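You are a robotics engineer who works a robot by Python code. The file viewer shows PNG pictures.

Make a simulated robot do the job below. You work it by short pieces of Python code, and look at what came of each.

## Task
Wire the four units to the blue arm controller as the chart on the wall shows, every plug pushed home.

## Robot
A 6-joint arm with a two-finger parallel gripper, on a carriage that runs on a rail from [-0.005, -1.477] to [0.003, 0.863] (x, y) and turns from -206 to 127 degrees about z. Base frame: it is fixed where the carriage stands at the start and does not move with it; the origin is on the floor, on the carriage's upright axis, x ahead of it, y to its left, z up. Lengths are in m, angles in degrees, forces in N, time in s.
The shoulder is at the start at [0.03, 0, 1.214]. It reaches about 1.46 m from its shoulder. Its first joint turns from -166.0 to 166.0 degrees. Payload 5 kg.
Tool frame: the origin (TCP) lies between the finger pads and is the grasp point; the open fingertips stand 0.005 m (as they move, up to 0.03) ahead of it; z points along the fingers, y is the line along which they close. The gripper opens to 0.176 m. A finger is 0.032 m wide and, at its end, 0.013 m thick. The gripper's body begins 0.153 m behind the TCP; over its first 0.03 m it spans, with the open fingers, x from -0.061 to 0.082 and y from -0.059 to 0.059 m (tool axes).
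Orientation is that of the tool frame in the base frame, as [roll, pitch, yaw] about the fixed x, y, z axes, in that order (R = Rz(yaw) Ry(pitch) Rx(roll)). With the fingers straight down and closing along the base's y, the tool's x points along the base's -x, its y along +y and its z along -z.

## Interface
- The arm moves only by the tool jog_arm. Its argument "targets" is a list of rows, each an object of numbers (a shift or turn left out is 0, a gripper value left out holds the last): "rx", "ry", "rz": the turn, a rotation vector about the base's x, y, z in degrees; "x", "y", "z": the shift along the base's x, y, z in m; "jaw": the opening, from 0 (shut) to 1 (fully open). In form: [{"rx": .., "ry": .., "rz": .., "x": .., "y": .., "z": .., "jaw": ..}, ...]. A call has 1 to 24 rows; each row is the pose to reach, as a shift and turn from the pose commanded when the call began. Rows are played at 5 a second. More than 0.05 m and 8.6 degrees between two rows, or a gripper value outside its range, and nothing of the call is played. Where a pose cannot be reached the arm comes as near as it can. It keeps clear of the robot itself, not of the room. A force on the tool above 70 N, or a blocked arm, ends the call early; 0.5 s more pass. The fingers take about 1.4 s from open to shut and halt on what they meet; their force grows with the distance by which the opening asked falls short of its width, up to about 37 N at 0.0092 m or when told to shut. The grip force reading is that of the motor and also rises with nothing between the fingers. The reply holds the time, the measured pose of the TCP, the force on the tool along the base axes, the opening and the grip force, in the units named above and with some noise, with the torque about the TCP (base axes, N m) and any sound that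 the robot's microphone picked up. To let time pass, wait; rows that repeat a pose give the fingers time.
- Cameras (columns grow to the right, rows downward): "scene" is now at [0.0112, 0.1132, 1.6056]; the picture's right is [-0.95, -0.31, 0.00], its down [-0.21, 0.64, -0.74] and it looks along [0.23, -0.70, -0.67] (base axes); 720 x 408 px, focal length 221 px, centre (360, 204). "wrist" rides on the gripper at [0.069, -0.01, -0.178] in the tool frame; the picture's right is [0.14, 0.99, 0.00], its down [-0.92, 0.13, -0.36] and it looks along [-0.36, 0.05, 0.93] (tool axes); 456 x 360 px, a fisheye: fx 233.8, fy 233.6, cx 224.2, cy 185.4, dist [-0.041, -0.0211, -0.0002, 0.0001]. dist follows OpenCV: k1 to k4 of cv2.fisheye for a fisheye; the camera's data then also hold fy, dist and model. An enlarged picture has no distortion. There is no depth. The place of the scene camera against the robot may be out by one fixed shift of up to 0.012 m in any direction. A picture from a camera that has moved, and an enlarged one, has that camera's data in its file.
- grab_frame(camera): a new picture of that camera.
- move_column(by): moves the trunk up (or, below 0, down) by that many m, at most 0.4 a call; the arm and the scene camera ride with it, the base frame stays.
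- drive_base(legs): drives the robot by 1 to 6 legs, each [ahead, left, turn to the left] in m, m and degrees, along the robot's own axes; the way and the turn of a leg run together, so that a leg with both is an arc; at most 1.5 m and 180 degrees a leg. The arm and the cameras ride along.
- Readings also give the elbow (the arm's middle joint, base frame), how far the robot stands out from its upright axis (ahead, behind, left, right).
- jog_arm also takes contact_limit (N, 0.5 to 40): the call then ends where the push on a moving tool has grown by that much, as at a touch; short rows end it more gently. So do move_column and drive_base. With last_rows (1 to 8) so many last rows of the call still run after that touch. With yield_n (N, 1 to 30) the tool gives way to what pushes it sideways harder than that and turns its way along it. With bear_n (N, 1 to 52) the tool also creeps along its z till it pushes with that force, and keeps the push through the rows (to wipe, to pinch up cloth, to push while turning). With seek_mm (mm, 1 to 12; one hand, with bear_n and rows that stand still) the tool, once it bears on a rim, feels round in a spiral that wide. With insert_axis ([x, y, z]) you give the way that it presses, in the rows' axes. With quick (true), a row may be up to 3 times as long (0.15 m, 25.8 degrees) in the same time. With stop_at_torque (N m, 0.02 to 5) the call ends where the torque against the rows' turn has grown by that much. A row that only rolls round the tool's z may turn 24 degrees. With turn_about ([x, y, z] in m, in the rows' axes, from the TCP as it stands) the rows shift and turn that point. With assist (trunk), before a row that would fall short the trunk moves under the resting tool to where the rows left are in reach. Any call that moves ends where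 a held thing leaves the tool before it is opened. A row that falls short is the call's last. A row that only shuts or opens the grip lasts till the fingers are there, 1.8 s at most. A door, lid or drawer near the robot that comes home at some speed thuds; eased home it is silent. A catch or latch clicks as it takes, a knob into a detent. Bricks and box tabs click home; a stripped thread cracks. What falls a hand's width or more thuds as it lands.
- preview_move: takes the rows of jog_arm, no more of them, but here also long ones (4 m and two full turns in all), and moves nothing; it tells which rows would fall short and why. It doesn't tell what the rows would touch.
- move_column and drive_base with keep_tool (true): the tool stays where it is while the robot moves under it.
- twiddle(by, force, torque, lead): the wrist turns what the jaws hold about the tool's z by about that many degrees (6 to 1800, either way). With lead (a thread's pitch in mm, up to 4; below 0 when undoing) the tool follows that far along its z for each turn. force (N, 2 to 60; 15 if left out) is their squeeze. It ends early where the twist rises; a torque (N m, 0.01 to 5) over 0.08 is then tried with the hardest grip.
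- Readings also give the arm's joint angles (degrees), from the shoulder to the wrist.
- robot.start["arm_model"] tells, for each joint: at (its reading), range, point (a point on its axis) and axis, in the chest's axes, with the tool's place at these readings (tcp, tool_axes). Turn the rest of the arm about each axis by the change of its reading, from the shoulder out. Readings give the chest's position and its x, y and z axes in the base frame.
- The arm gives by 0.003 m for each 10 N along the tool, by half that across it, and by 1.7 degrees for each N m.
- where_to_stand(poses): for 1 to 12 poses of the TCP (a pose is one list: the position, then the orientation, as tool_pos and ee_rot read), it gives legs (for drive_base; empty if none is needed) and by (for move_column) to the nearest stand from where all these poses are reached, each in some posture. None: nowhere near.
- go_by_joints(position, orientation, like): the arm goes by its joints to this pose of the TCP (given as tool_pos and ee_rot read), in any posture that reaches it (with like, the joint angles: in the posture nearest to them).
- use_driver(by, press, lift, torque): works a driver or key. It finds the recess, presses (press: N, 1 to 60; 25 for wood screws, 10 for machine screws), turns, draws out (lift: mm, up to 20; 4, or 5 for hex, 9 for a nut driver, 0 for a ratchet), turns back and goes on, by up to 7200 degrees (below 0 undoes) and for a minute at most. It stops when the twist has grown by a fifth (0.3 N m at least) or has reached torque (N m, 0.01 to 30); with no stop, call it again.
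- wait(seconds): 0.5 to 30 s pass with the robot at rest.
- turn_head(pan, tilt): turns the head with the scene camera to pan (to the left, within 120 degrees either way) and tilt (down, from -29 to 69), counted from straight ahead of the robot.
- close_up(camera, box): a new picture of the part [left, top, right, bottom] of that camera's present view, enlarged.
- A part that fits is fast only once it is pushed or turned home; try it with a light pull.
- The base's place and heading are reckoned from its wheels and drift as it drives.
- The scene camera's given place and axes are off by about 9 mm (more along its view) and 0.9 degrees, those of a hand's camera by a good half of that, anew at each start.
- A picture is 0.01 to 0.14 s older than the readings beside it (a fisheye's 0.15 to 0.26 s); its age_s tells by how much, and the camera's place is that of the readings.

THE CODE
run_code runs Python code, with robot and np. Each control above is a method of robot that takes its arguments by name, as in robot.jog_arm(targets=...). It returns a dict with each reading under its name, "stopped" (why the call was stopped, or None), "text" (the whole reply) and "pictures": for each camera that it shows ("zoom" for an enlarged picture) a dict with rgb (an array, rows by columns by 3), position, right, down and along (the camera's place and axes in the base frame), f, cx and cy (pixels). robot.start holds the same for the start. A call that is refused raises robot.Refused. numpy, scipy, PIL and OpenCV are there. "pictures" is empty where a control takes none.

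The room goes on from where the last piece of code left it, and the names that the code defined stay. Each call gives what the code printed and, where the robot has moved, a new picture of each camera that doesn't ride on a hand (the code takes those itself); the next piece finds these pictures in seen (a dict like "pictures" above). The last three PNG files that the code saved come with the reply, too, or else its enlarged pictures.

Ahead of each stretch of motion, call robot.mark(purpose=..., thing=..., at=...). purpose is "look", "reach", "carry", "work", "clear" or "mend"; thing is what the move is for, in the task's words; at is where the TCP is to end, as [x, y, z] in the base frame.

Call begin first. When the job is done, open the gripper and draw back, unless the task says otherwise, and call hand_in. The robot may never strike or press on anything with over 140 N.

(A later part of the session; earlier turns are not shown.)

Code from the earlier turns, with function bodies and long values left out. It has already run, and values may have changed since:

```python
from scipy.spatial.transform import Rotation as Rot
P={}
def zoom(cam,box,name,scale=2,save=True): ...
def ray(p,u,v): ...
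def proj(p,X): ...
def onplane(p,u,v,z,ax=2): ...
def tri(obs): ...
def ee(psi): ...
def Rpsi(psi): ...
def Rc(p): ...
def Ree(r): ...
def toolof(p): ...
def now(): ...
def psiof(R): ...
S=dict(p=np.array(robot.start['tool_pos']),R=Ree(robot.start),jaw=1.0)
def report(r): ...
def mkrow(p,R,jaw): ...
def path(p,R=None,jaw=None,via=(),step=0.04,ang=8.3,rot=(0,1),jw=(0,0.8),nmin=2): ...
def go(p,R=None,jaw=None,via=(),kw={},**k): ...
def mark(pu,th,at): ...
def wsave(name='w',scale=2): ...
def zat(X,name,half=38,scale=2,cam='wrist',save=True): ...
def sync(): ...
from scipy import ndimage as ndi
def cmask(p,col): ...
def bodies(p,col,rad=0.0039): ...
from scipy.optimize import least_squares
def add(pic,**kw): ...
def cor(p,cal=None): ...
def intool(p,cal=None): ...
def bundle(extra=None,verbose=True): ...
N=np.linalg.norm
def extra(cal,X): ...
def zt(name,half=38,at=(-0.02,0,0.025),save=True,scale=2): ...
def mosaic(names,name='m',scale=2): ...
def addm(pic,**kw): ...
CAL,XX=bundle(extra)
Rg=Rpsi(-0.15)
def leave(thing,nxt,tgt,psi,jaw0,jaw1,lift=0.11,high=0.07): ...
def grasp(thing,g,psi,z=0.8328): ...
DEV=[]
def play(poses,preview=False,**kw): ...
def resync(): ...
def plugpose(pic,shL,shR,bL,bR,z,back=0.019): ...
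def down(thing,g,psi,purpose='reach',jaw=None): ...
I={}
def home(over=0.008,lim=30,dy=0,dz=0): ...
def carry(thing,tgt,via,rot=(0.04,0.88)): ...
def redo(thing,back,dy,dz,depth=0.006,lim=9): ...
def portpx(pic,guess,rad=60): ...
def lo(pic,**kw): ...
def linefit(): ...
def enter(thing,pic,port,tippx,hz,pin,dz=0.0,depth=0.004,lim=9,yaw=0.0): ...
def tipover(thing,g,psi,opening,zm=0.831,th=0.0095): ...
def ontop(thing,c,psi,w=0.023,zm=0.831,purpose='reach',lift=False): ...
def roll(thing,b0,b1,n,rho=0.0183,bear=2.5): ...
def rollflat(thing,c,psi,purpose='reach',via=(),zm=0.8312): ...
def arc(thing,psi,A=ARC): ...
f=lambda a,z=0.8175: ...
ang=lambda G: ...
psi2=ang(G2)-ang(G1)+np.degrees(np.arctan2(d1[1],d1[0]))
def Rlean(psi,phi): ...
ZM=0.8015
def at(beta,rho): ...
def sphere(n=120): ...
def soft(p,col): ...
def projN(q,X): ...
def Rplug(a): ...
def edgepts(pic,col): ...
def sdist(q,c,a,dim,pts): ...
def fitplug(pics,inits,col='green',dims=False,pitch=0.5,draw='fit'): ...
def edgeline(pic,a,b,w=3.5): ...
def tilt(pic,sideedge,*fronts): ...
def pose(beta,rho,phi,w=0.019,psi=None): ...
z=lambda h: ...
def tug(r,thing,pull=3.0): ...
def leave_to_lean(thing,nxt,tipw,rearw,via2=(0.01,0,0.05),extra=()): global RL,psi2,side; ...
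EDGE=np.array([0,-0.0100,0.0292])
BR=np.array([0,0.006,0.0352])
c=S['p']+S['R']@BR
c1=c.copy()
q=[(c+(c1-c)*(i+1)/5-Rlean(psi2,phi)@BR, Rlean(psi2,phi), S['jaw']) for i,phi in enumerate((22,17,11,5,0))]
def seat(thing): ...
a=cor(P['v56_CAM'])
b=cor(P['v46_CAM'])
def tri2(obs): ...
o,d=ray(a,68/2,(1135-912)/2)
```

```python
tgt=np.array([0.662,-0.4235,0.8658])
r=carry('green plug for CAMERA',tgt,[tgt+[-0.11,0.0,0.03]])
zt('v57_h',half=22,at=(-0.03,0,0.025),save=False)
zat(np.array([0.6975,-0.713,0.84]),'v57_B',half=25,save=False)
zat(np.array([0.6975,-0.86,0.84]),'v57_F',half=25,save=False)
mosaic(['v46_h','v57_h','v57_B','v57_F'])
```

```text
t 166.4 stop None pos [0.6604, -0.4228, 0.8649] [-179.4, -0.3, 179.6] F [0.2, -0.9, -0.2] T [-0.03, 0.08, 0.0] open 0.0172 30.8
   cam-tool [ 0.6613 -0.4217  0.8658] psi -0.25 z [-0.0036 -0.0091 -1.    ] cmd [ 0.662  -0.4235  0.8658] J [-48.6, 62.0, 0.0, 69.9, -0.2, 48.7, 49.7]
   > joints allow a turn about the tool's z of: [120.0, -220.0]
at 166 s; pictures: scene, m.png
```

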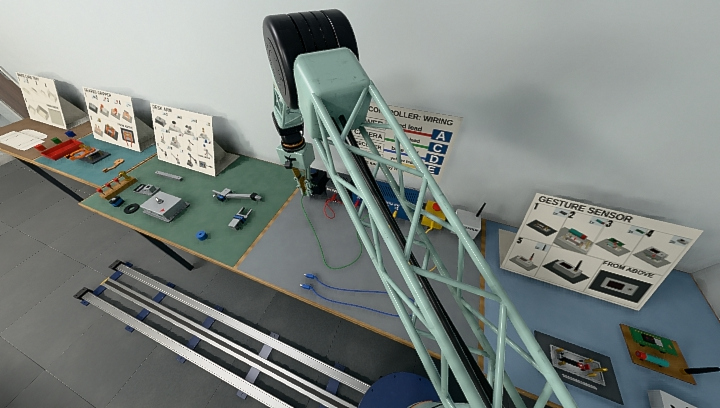

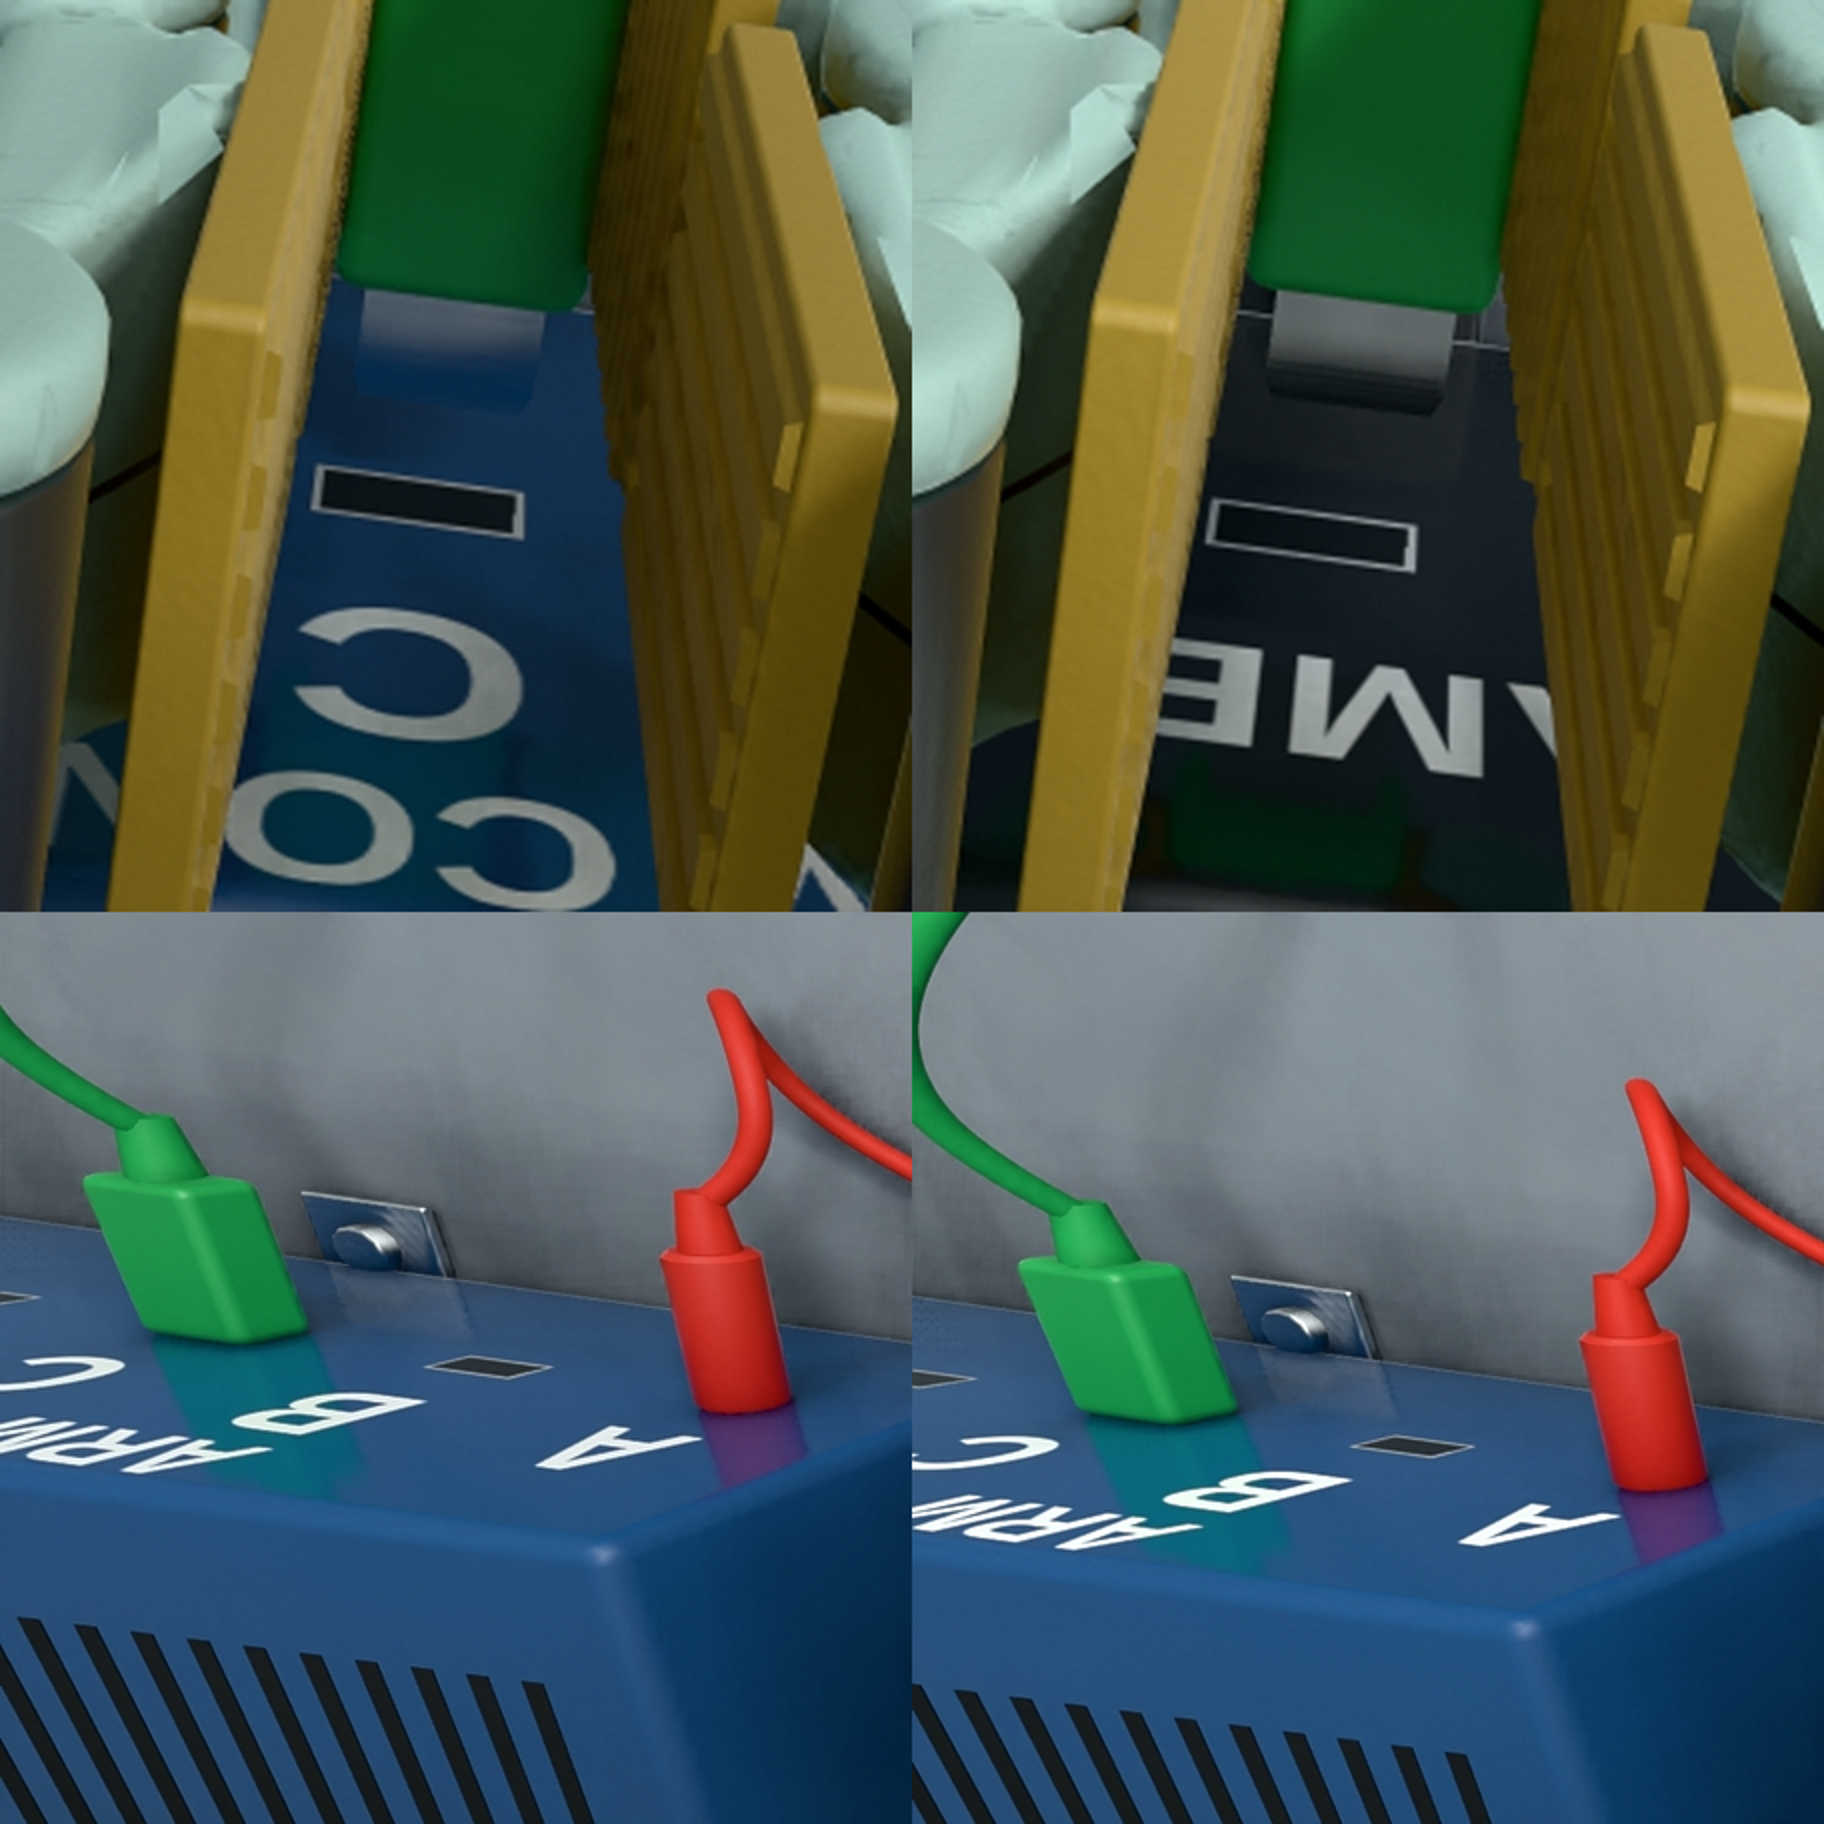

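```python
lo('v57_B',B=(489,1367)); lo('v57_h',CAM=(1312,535))
out=linefit()
print(np.mean([now()[0] for i in range(12)],0), np.std([now()[0] for i in range(12)],0))
def slot(pic,c,z0=0.026):
    """white frame's left/right bars, back-projected onto tool z=z0"""
    q=intool(P[pic]); im=P[pic]['rgb'].astype(float).min(2); X=onplane(q,(c[0]%912)/2,(c[1]%912)/2,z0)
    ys=np.linspace(-0.009,0.009,721); prof=0
    for dz in np.linspace(-0.0012,0.0012,9):
        uv=np.array([proj(q,X+[0,y,dz]) for y in ys]); prof=prof+ndi.map_coordinates(im,[uv[:,1]-.5,uv[:,0]-.5],order=1)/9
    e=[]
    for s in (-1,1):
        m=np.nonzero((s*ys>0.004)&(s*ys<0.0082))[0]; i=m[np.argmax(prof[m])]; bg=prof[i+s*24]; h=(prof[i]+bg)/2
        while prof[i]>h: i+=s
        e.append(ys[i])
    return X,e[1]-e[0],X[1]+(e[0]+e[1])/2
print(slot('v46_h',(418,502))); print(slot('v57_h',(1312,535)))
```

```text
{'CAM': np.float64(0.2442), 'PW': np.float64(0.1147), 'RC': np.float64(-0.4642), 'ST': np.float64(-0.3346)} rms 0.19554281790975359
v22 [-0.0301  0.3343  0.0248 -0.0024  0.0007] sd z 0.00095
v26 [-0.0433  0.1766  0.0255 -0.0074 -0.0017] sd z 0.00032
v46 [-0.0361  0.0873  0.024  -0.0053 -0.0037] sd z 0.00024
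v5 [-0.0559 -0.0015  0.0222 -0.0023 -0.0001] sd z 0.00036
v57 [-0.0419 -0.2456  0.0298 -0.0064 -0.    ] sd z 0.00135
[ 0.6613 -0.4217  0.8658] [0. 0. 0.]
(array([-0.0372, -0.0007,  0.026 ]), np.float64(0.014699999999999998), np.float64(-0.0005757295608304611))
(array([-0.0399, -0.0015,  0.026 ]), np.float64(0.014575), np.float64(-0.001503867517686097))
at 166 s; pictures: none, as the robot has not moved
```

```python
r=enter('green plug into CAMERA','v57_h',(1312,535),(440,397),0.026,0.0095,dz=0.0002,depth=0.005,yaw=0.2)
zt('v58_h',half=22,at=(-0.03,0,0.025),save=False)
mosaic(['v47_h','v58_h'])
```

```text
port [-0.0398 -0.0015  0.0258] tip [-0.029  -0.0002  0.026 ] gap 0.010781561212831386 dy -0.0014064593162163136
t 168.6 stop stopped in row 7: the force on the tool changed by as much as was asked; the commanded pose now lies on the row's line, as far along as the tool got pos [0.6744, -0.4244, 0.867] [-179.6, -0.7, 179.9] F [-0.9, 4.6, 0.8] T [-0.01, 0.18, 0.09] open 0.0172 30.3
   cam-tool [ 0.6742 -0.4228  0.8656] psi 0.10 z [-0.0116 -0.0071 -0.9999] cmd [ 0.6743 -0.4249  0.866 ] J [-47.9, 62.6, 0.0, 68.3, 0.4, 49.8, 48.2]
   > joints allow a turn about the tool's z of: [120.0, -220.0]
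   > stopped in row 7: the force on the tool changed by as much as was asked; the commanded pose now lies on the row's line, as far along as the tool got
at 169 s; pictures: scene, m.png
```

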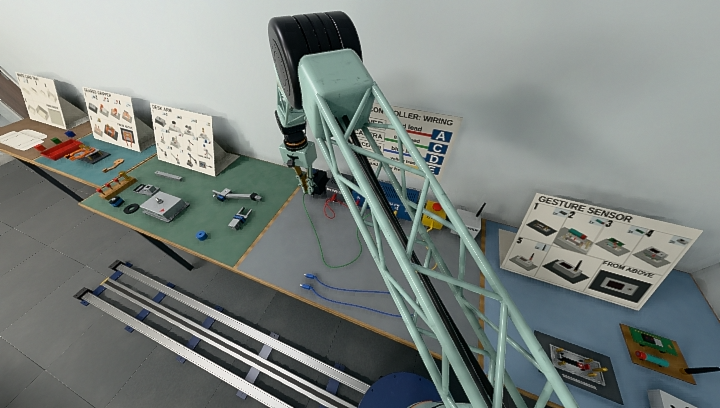

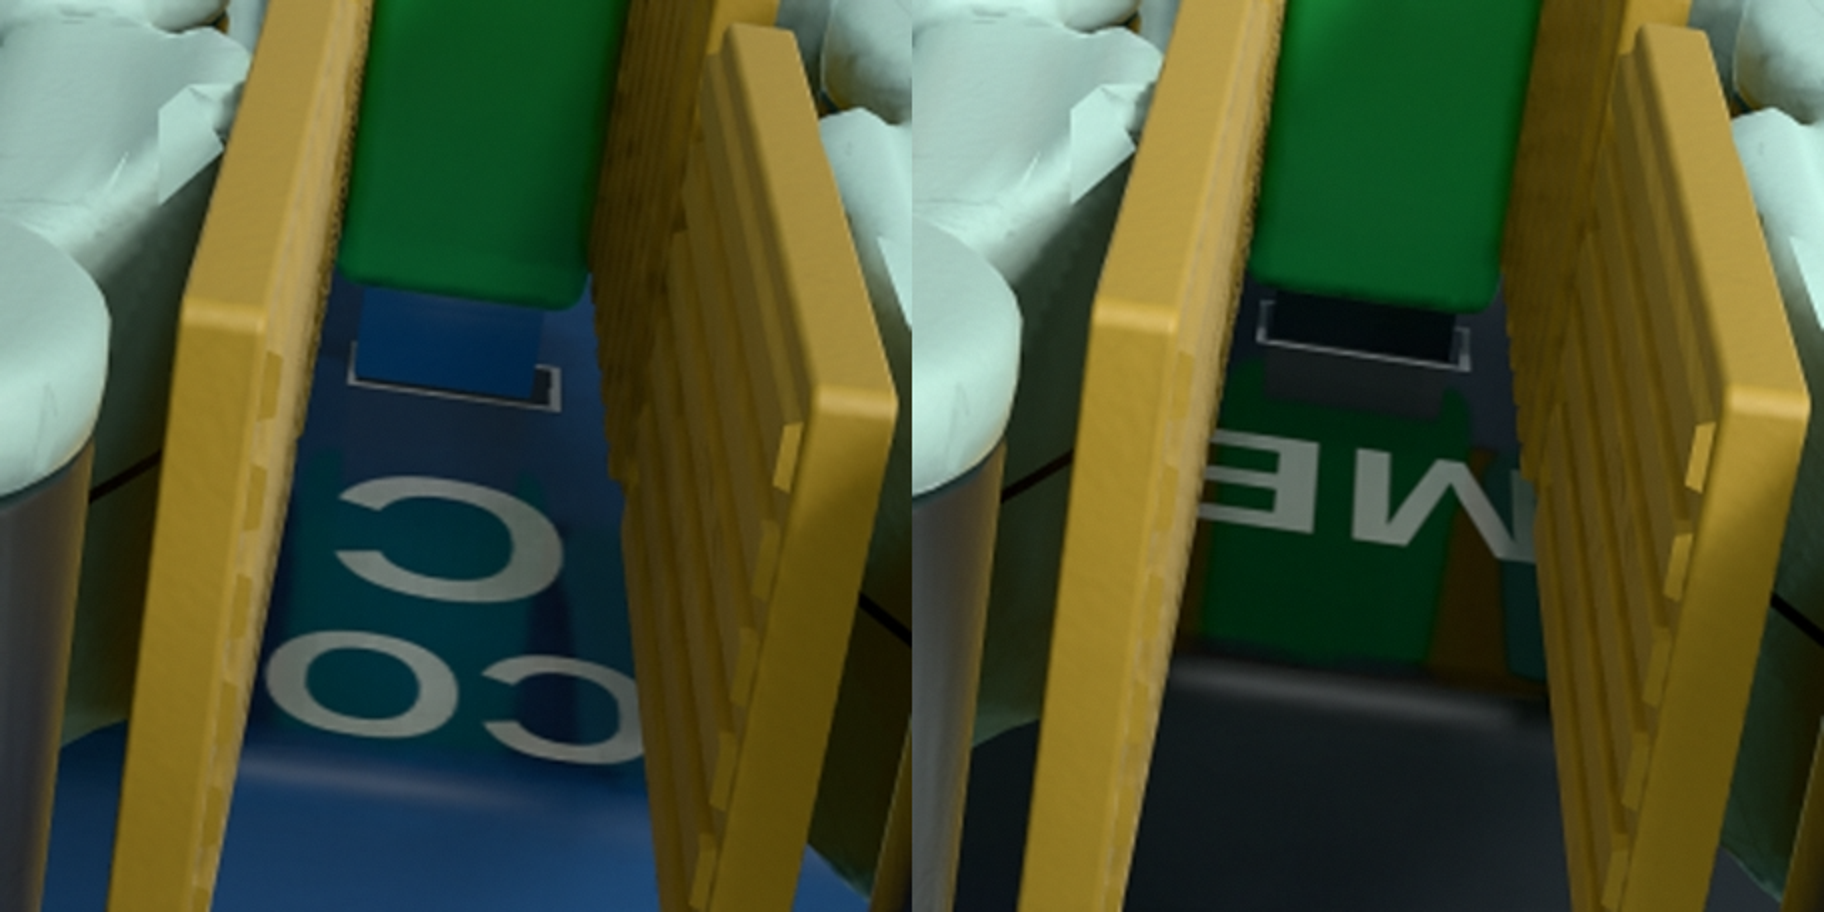

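```python
I['home']=I['home']+[-0.002,0.0007,0]
mark('work','green plug into CAMERA',I['home'])
r=home(dy=0.0007,dz=0.0001,lim=28)
zt('v59_h',half=22,at=(-0.03,0,0.025),save=False)
if 'snap' in r['text']: r=tug(r,'green plug in CAMERA')
zt('v60_h',half=22,at=(-0.03,0,0.025),save=False)
mosaic(['v48_h','v49_h','v59_h','v60_h'])
```

```text
t 170.3 stop None pos [0.679, -0.4241, 0.8676] [-179.2, -1.4, 179.7] F [-22.8, -0.3, 2.7] T [-0.03, 0.53, -0.05] open 0.0169 30.6
   cam-tool [ 0.6795 -0.4229  0.8664] psi -0.08 z [-0.0207 -0.0128 -0.9997] cmd [ 0.6883 -0.4242  0.8661] J [-47.5, 63.3, 0.0, 66.5, 0.8, 51.6, 47.9]
   > joints allow a turn about the tool's z of: [120.0, -220.0]
   > heard: snap
t 171.0 stop None pos [0.6786, -0.4243, 0.8672] [-179.8, -0.3, 179.9] F [1.0, 4.7, 0.8] T [0.1, -0.03, 0.09] open 0.0169 30.8
   cam-tool [ 0.6782 -0.4245  0.8665] psi -0.05 z [-0.002  -0.0042 -1.    ] cmd [ 0.6778 -0.4242  0.8661] J [-47.8, 62.7, 0.0, 68.1, 0.1, 49.6, 48.4]
   > joints allow a turn about the tool's z of: [120.0, -220.0]
at 171 s; pictures: scene, m.png
```

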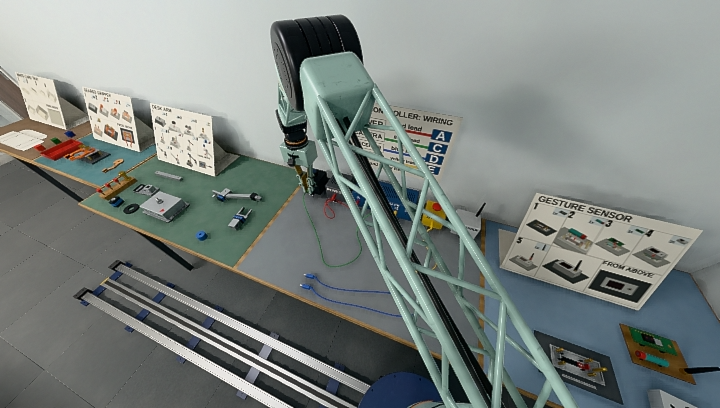

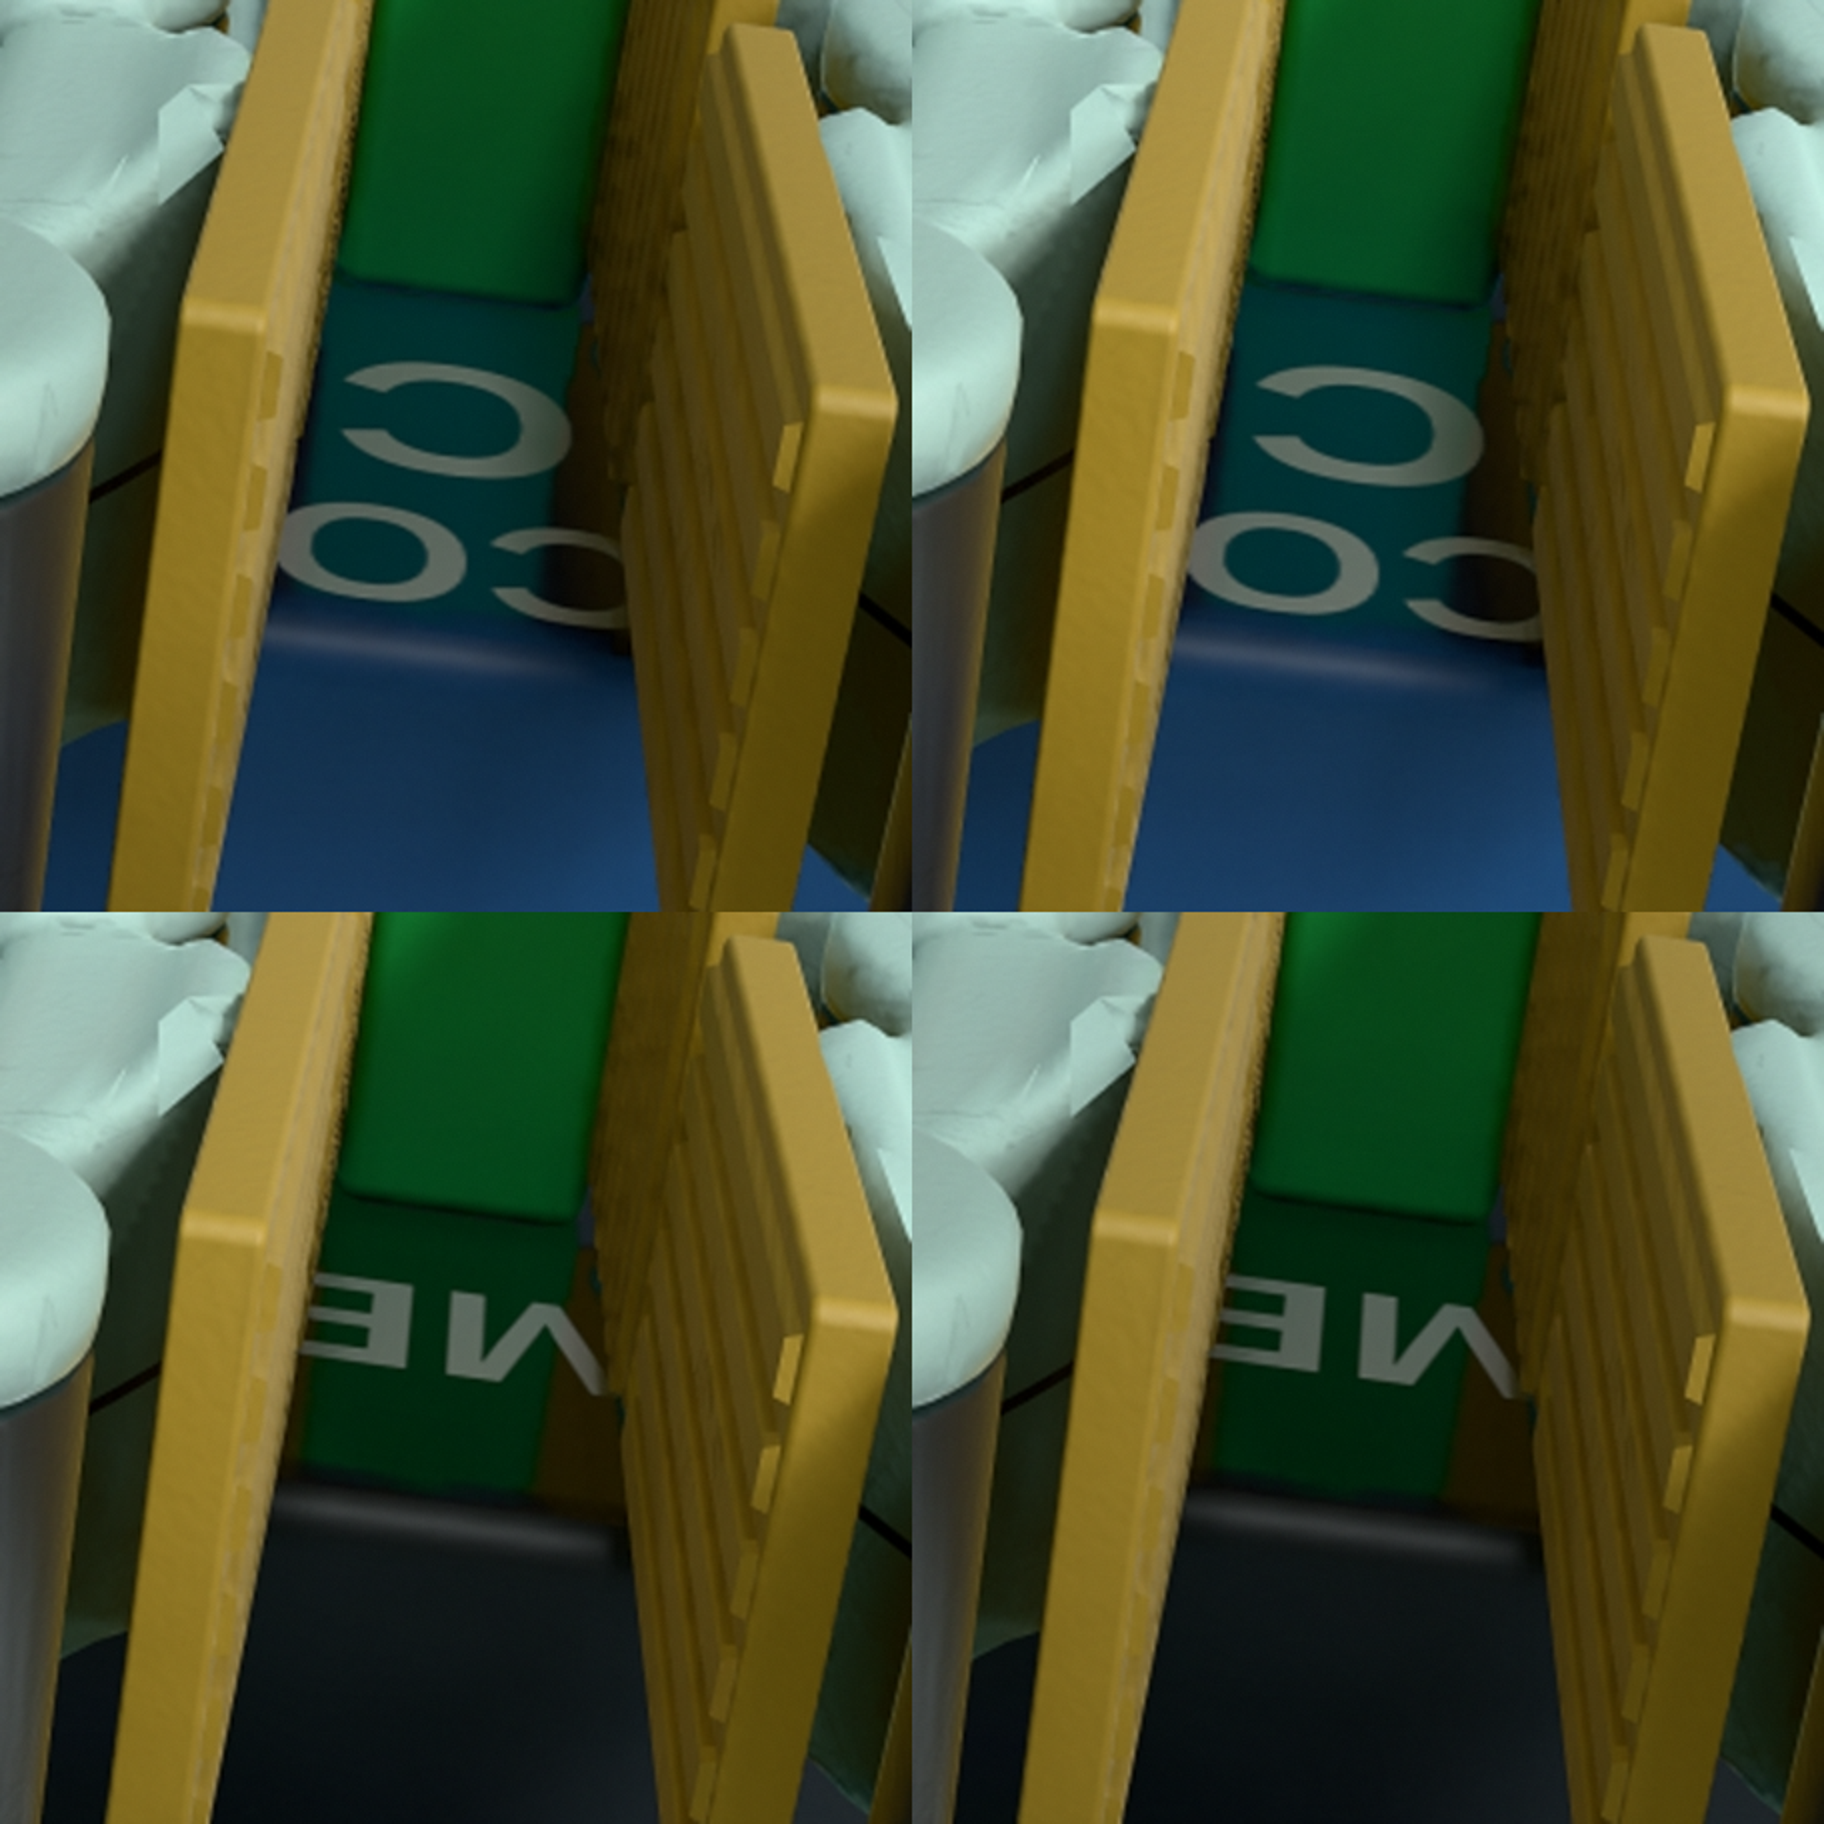

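```python
print({k:v for k,v in r.items() if k not in('text','pictures')})
zat(np.array([0.30,-0.64,0.81]),'sb',half=30,cam='scene')
zat(np.array([0.42,-0.85,0.81]),'sb2',half=130,cam='scene')
```

```text
{'stopped': None, 't': 171.0, 'tool_pos': [0.6786, -0.4243, 0.8672], 'ee_rot': [-179.8, -0.3, 179.9], 'contact_force': [1.0, 4.7, 0.8], 'ft_torque': [0.1, -0.03, 0.09], 'opening': 0.0169, 'finger_force': 30.8, 'joint angles': [-47.8, 62.7, 0.0, 68.1, 0.1, 49.6, 48.4], 'elbow': [0.4236, -0.7111, 1.4748], "joints allow a turn about the tool's z of": [120.0, -220.0], 'trunk travel left (down, up)': [-0.181, 0.169], 'robot x, y, heading': [-0.0026, -1.1603, 0.4], 'stands out': [0.761, 0.247, 2.253, 0.55], 'chest position': [-0.0032, -1.1578, 1.2146], 'chest axes': [[1.0, 0.0088, 0.0], [-0.0088, 1.0, -0.0001], [0.0, 0.0001, 1.0]], 'head pan, tilt': [20.1, 47.9]}
at 171 s; pictures: sb.png, sb2.png
```

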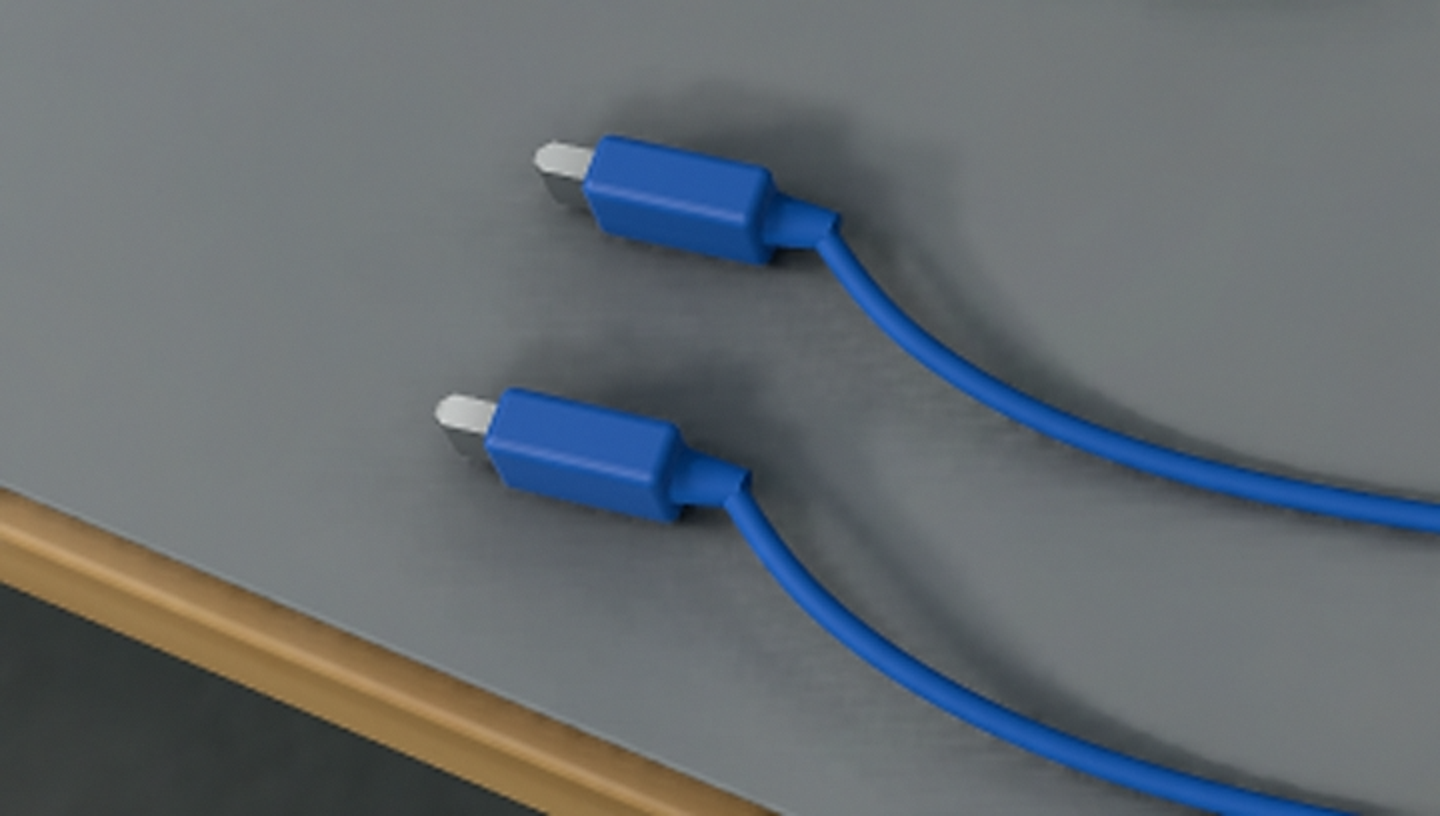

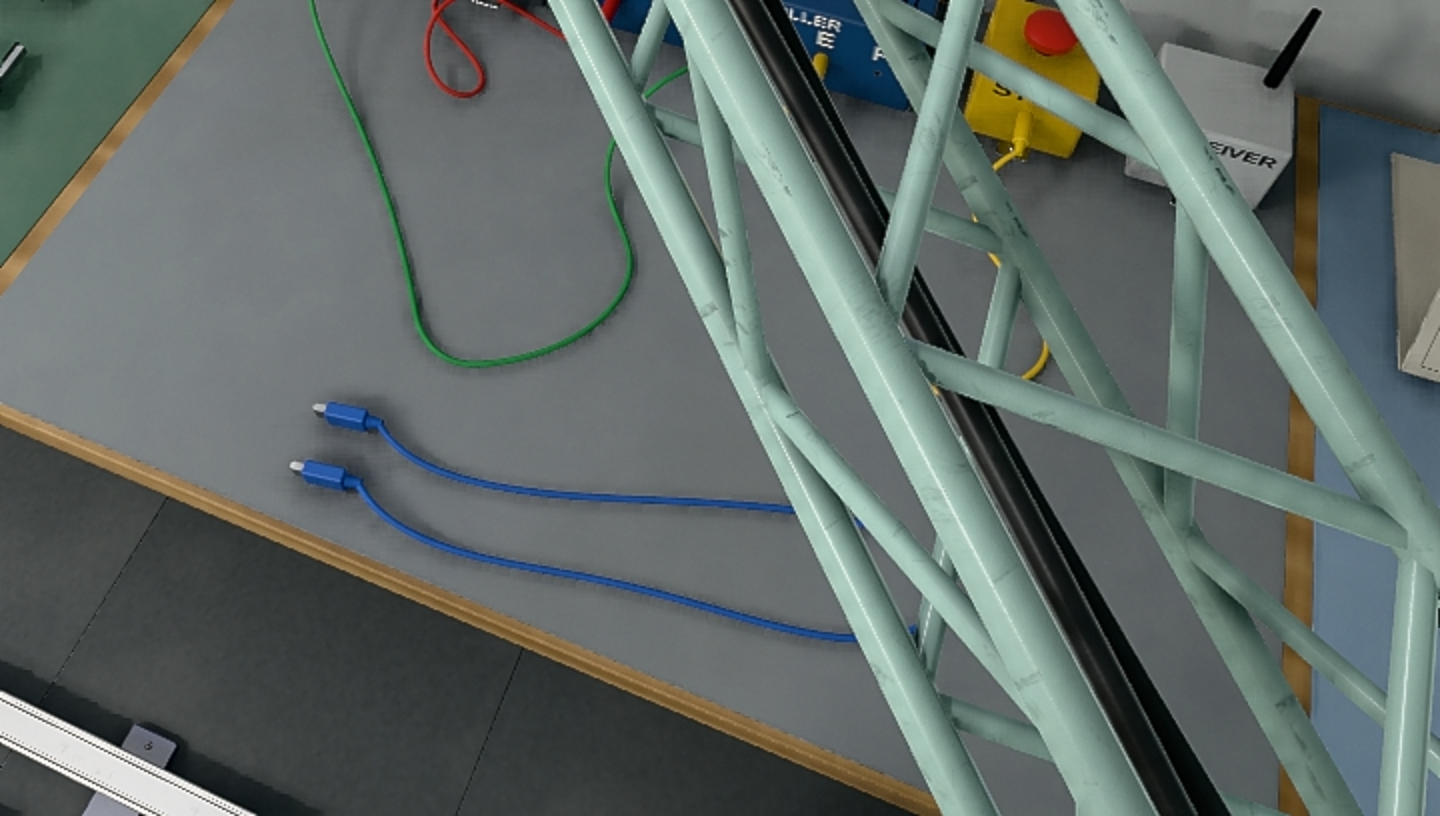

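```python
AM=robot.start['arm_model']; print(AM)
```

```text
{'at': [81.02, 20.1, 0.0, 120.35, -0.01, 39.55, -81.01], 'range': [[-164.0, 164.0], [-84.0, 118.0], [0.0, 0.0], [2.0, 147.0], [-164.0, 164.0], [-115.0, 115.0], [-172.0, 172.0]], 'point': [[0.03, 0.0, -0.178], [0.03, 0.0, 0.0], [0.0405, -0.0661, 0.183], [0.0715, -0.2622, 0.5946], [0.0918, -0.3912, 0.5072], [0.1236, -0.5923, 0.2606], [0.1236, -0.5924, 0.1906]], 'axis': [[0.0, 0.0, -1.0], [0.9877, 0.1561, 0.0], [0.0, 0.0, 0.0], [0.9877, 0.1561, 0.0], [0.0994, -0.629, -0.771], [0.9877, 0.1562, -0.0001], [-0.0001, 0.0, -1.0]], 'slides': [False, False, False, False, False, False, False], 'tcp': [0.1236, -0.5924, -0.0724], 'tool_axes': [[-1.0, 0.0, 0.0001], [0.0, 1.0, 0.0], [-0.0001, 0.0, -1.0]]}
at 171 s; pictures: none, as the robot has not moved
```

```python
def fk(J):
    p=np.array(AM['tcp']); R=np.array(AM['tool_axes']).T
    for i in (6,5,4,3,1,0):
        a=np.array(AM['axis'][i]); Q=Rot.from_rotvec(a/N(a)*np.radians(J[i]-AM['at'][i])).as_matrix(); o=np.array(AM['point'][i]); p=o+Q@(p-o); R=Q@R
    return p,R
CH=np.array(r['chest position']); CA=np.array(r['chest axes']).T; J0=np.array(r['joint angles'])
print(CH+CA@fk(J0)[0])
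def ik(p,R,J,ch):
    idx=[0,1,3,4,5,6]
    def f(z):
        K=np.zeros(7); K[idx]=z; a,b=fk(K); return np.r_[ch+CA@a-p,0.3*Rot.from_matrix(CA@b@R.T).as_rotvec()]
    s=least_squares(f,J[idx]); K=np.zeros(7); K[idx]=s.x; return K
def hover(tipw,rearw,lean=31):
    d=tipw-rearw; d[2]=0; d/=N(d); ps=np.degrees(np.arctan2(d[1],d[0])); e=tipw-0.0295*d; e[2]=ZM+0.0165+0.008
    return e-Rlean(ps,lean)@EDGE,ps,e
t,ps,e=hover(XX['b1t'],XX['b1r']); print(t,ps)
for off in ([0,0,0],[0,0,-0.12],[0,-0.2,0]):
    print(off); J=np.array([-80,50,0,130,-90,30,70.])
    for phi in (31,26,17,11,5,0):
        R=Rlean(ps,phi); p=np.array([e[0]+0.004,e[1],ZM-0.004])-R@BR; J=ik(p,R,J if phi else J*[1,1,1,1,0,1,0],CH+off); print('  ',phi,J.round(1))
    for y in (-0.801,-1.134): print('  port',ik(np.array([0.667,y,0.866]),Rg,J0,CH+off).round(1))
```

```text
[ 0.6791 -0.4247  0.8663]
[ 0.2552 -0.6419  0.8459] 98.44892747999599
[0, 0, 0]
   31 [ -81.    51.1    0.   138.8 -120.9   35.   106.6]
   26 [ -77.9   49.4    0.   138.  -122.7   29.3  104.3]
   17 [ -72.4   47.1    0.   135.8 -123.6   18.5   98.5]
   11 [ -68.8   46.3    0.   133.8 -119.8   11.1   90.8]
   5 [-65.5  46.1   0.  131.5 -93.2   4.2  60.7]
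   0 [-62.8  46.3   0.  129.3   0.    4.5 -35.2]
  port [-28.6  47.9   0.  109.7   0.   22.4  29.3]
  port [ -1.6  44.5   0.  122.1   0.   13.4   2.2]
[0, 0, -0.12]
   31 [ -81.    37.3    0.   139.9 -102.4   30.3   84.7]
   26 [-77.9  35.8   0.  138.7 -98.7  24.6  77.6]
   17 [-72.4  34.2   0.  135.9 -81.2  15.5  54.4]
   11 [-68.8  33.8   0.  133.7 -53.7  11.9  23.6]
   5 [-65.5  34.    0.  131.2 -19.3  12.8 -13.7]
   0 [-62.8  34.6   0.  129.    0.   16.5 -35.2]
  port [-28.6  38.9   0.  108.7   0.   32.4  29.3]
  port [ -1.6  34.2   0.  121.    0.   24.8   2.2]
[0, -0.2, 0]
   31 [-83.5  53.5   0.  113.9 -82.9  30.2  65. ]
   26 [-81.2  52.4   0.  113.1 -76.3  25.6  56.3]
   17 [-77.1  51.3   0.  111.  -55.   19.5  31.6]
   11 [-74.4  51.1   0.  109.2 -33.9  18.2   8.6]
   5 [-71.7  51.3   0.  106.9 -13.2  20.  -13.9]
   0 [-69.5  51.9   0.  104.9   0.   23.2 -28.4]
  port [-40.5  53.5   0.   92.7   0.   33.8  41.1]
  port [-18.7  45.8   0.  117.2   0.   17.1  19.4]
at 171 s; pictures: none, as the robot has not moved
```

```python
p0=S['p'].copy(); j=0.0261/0.176; DEV.clear()
pe=p0+[-0.075,0,0.085]
mark('clear','green plug in CAMERA',pe)
q=[(p0+d,S['R'],j) for d in ([0,0,0],[0,0,0.006],[-0.001,0,0.022],[-0.004,0,0.045],[-0.02,0,0.07],[-0.05,0,0.082],[-0.075,0,0.085])]
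r=play(q)
zat(np.array([0.69,-0.424,0.84]),'left',half=30,save=False)
zat(np.array([0.68,-0.77,0.84]),'v61_B',half=45,save=False)
mark('reach','blue plug for port D',pe+[0,-0.2,0])
r=robot.drive_base(legs=[[0,-0.2,0]]); print(r['text'])
t_,R_=now(); print(t_,psiof(R_))
P['v62']=robot.grab_frame(camera='wrist')['pictures']['wrist']
zat(np.array([0.68,-0.77,0.84]),'v62_B',half=60,save=False)
zat(np.array([0.69,-0.424,0.84]),'v62_CAM',half=30,save=False)
mosaic(['left','v61_B','v62_CAM','v62_B'])
zat(np.array([0.30,-0.64,0.81]),'sb3',half=30,cam='scene')
```

```text
t 173.9 stop None pos [0.6, -0.4234, 0.9517] [-179.7, -0.1, 179.9] F [0.7, -0.6, 0.6] T [0.0, -0.02, 0.01] open 0.026 0.1
   cam-tool [ 0.5992 -0.423   0.9508] psi -0.05 z [-0.0008 -0.0046 -1.    ] cmd [ 0.6028 -0.4242  0.9511] J [-51.5, 53.8, 0.0, 77.6, -0.1, 48.9, 52.3]
   > joints allow a turn about the tool's z of: [120.0, -220.0]
t: 175.9
tool_pos: [0.6016, -0.6246, 0.9509]
ee_rot: [-179.8, -0.2, 179.6]
contact_force: [1.4, 0.6, -0.8]
ft_torque: [-0.01, 0.03, 0.0]
opening: 0.026
finger_force: 0.1
joint angles: [-51.4, 53.8, 0.0, 77.5, 0.0, 48.9, 52.2]
elbow: [0.3679, -0.9236, 1.5623]
trunk travel left (down, up): [-0.181, 0.169]
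robot x, y, heading: [-0.0021, -1.3625, 0.3]
stands out: [0.683, 0.247, 2.452, 0.351]
chest position: [-0.004, -1.3582, 1.2148]
chest axes: [[1.0, 0.0064, 0.0], [-0.0064, 1.0, -0.0001], [0.0, 0.0001, 1.0]]
head pan, tilt: [20.1, 47.9]
[ 0.6036 -0.6248  0.9516] -0.22358421863031935
at 176 s; pictures: scene, m.png, sb3.png
```

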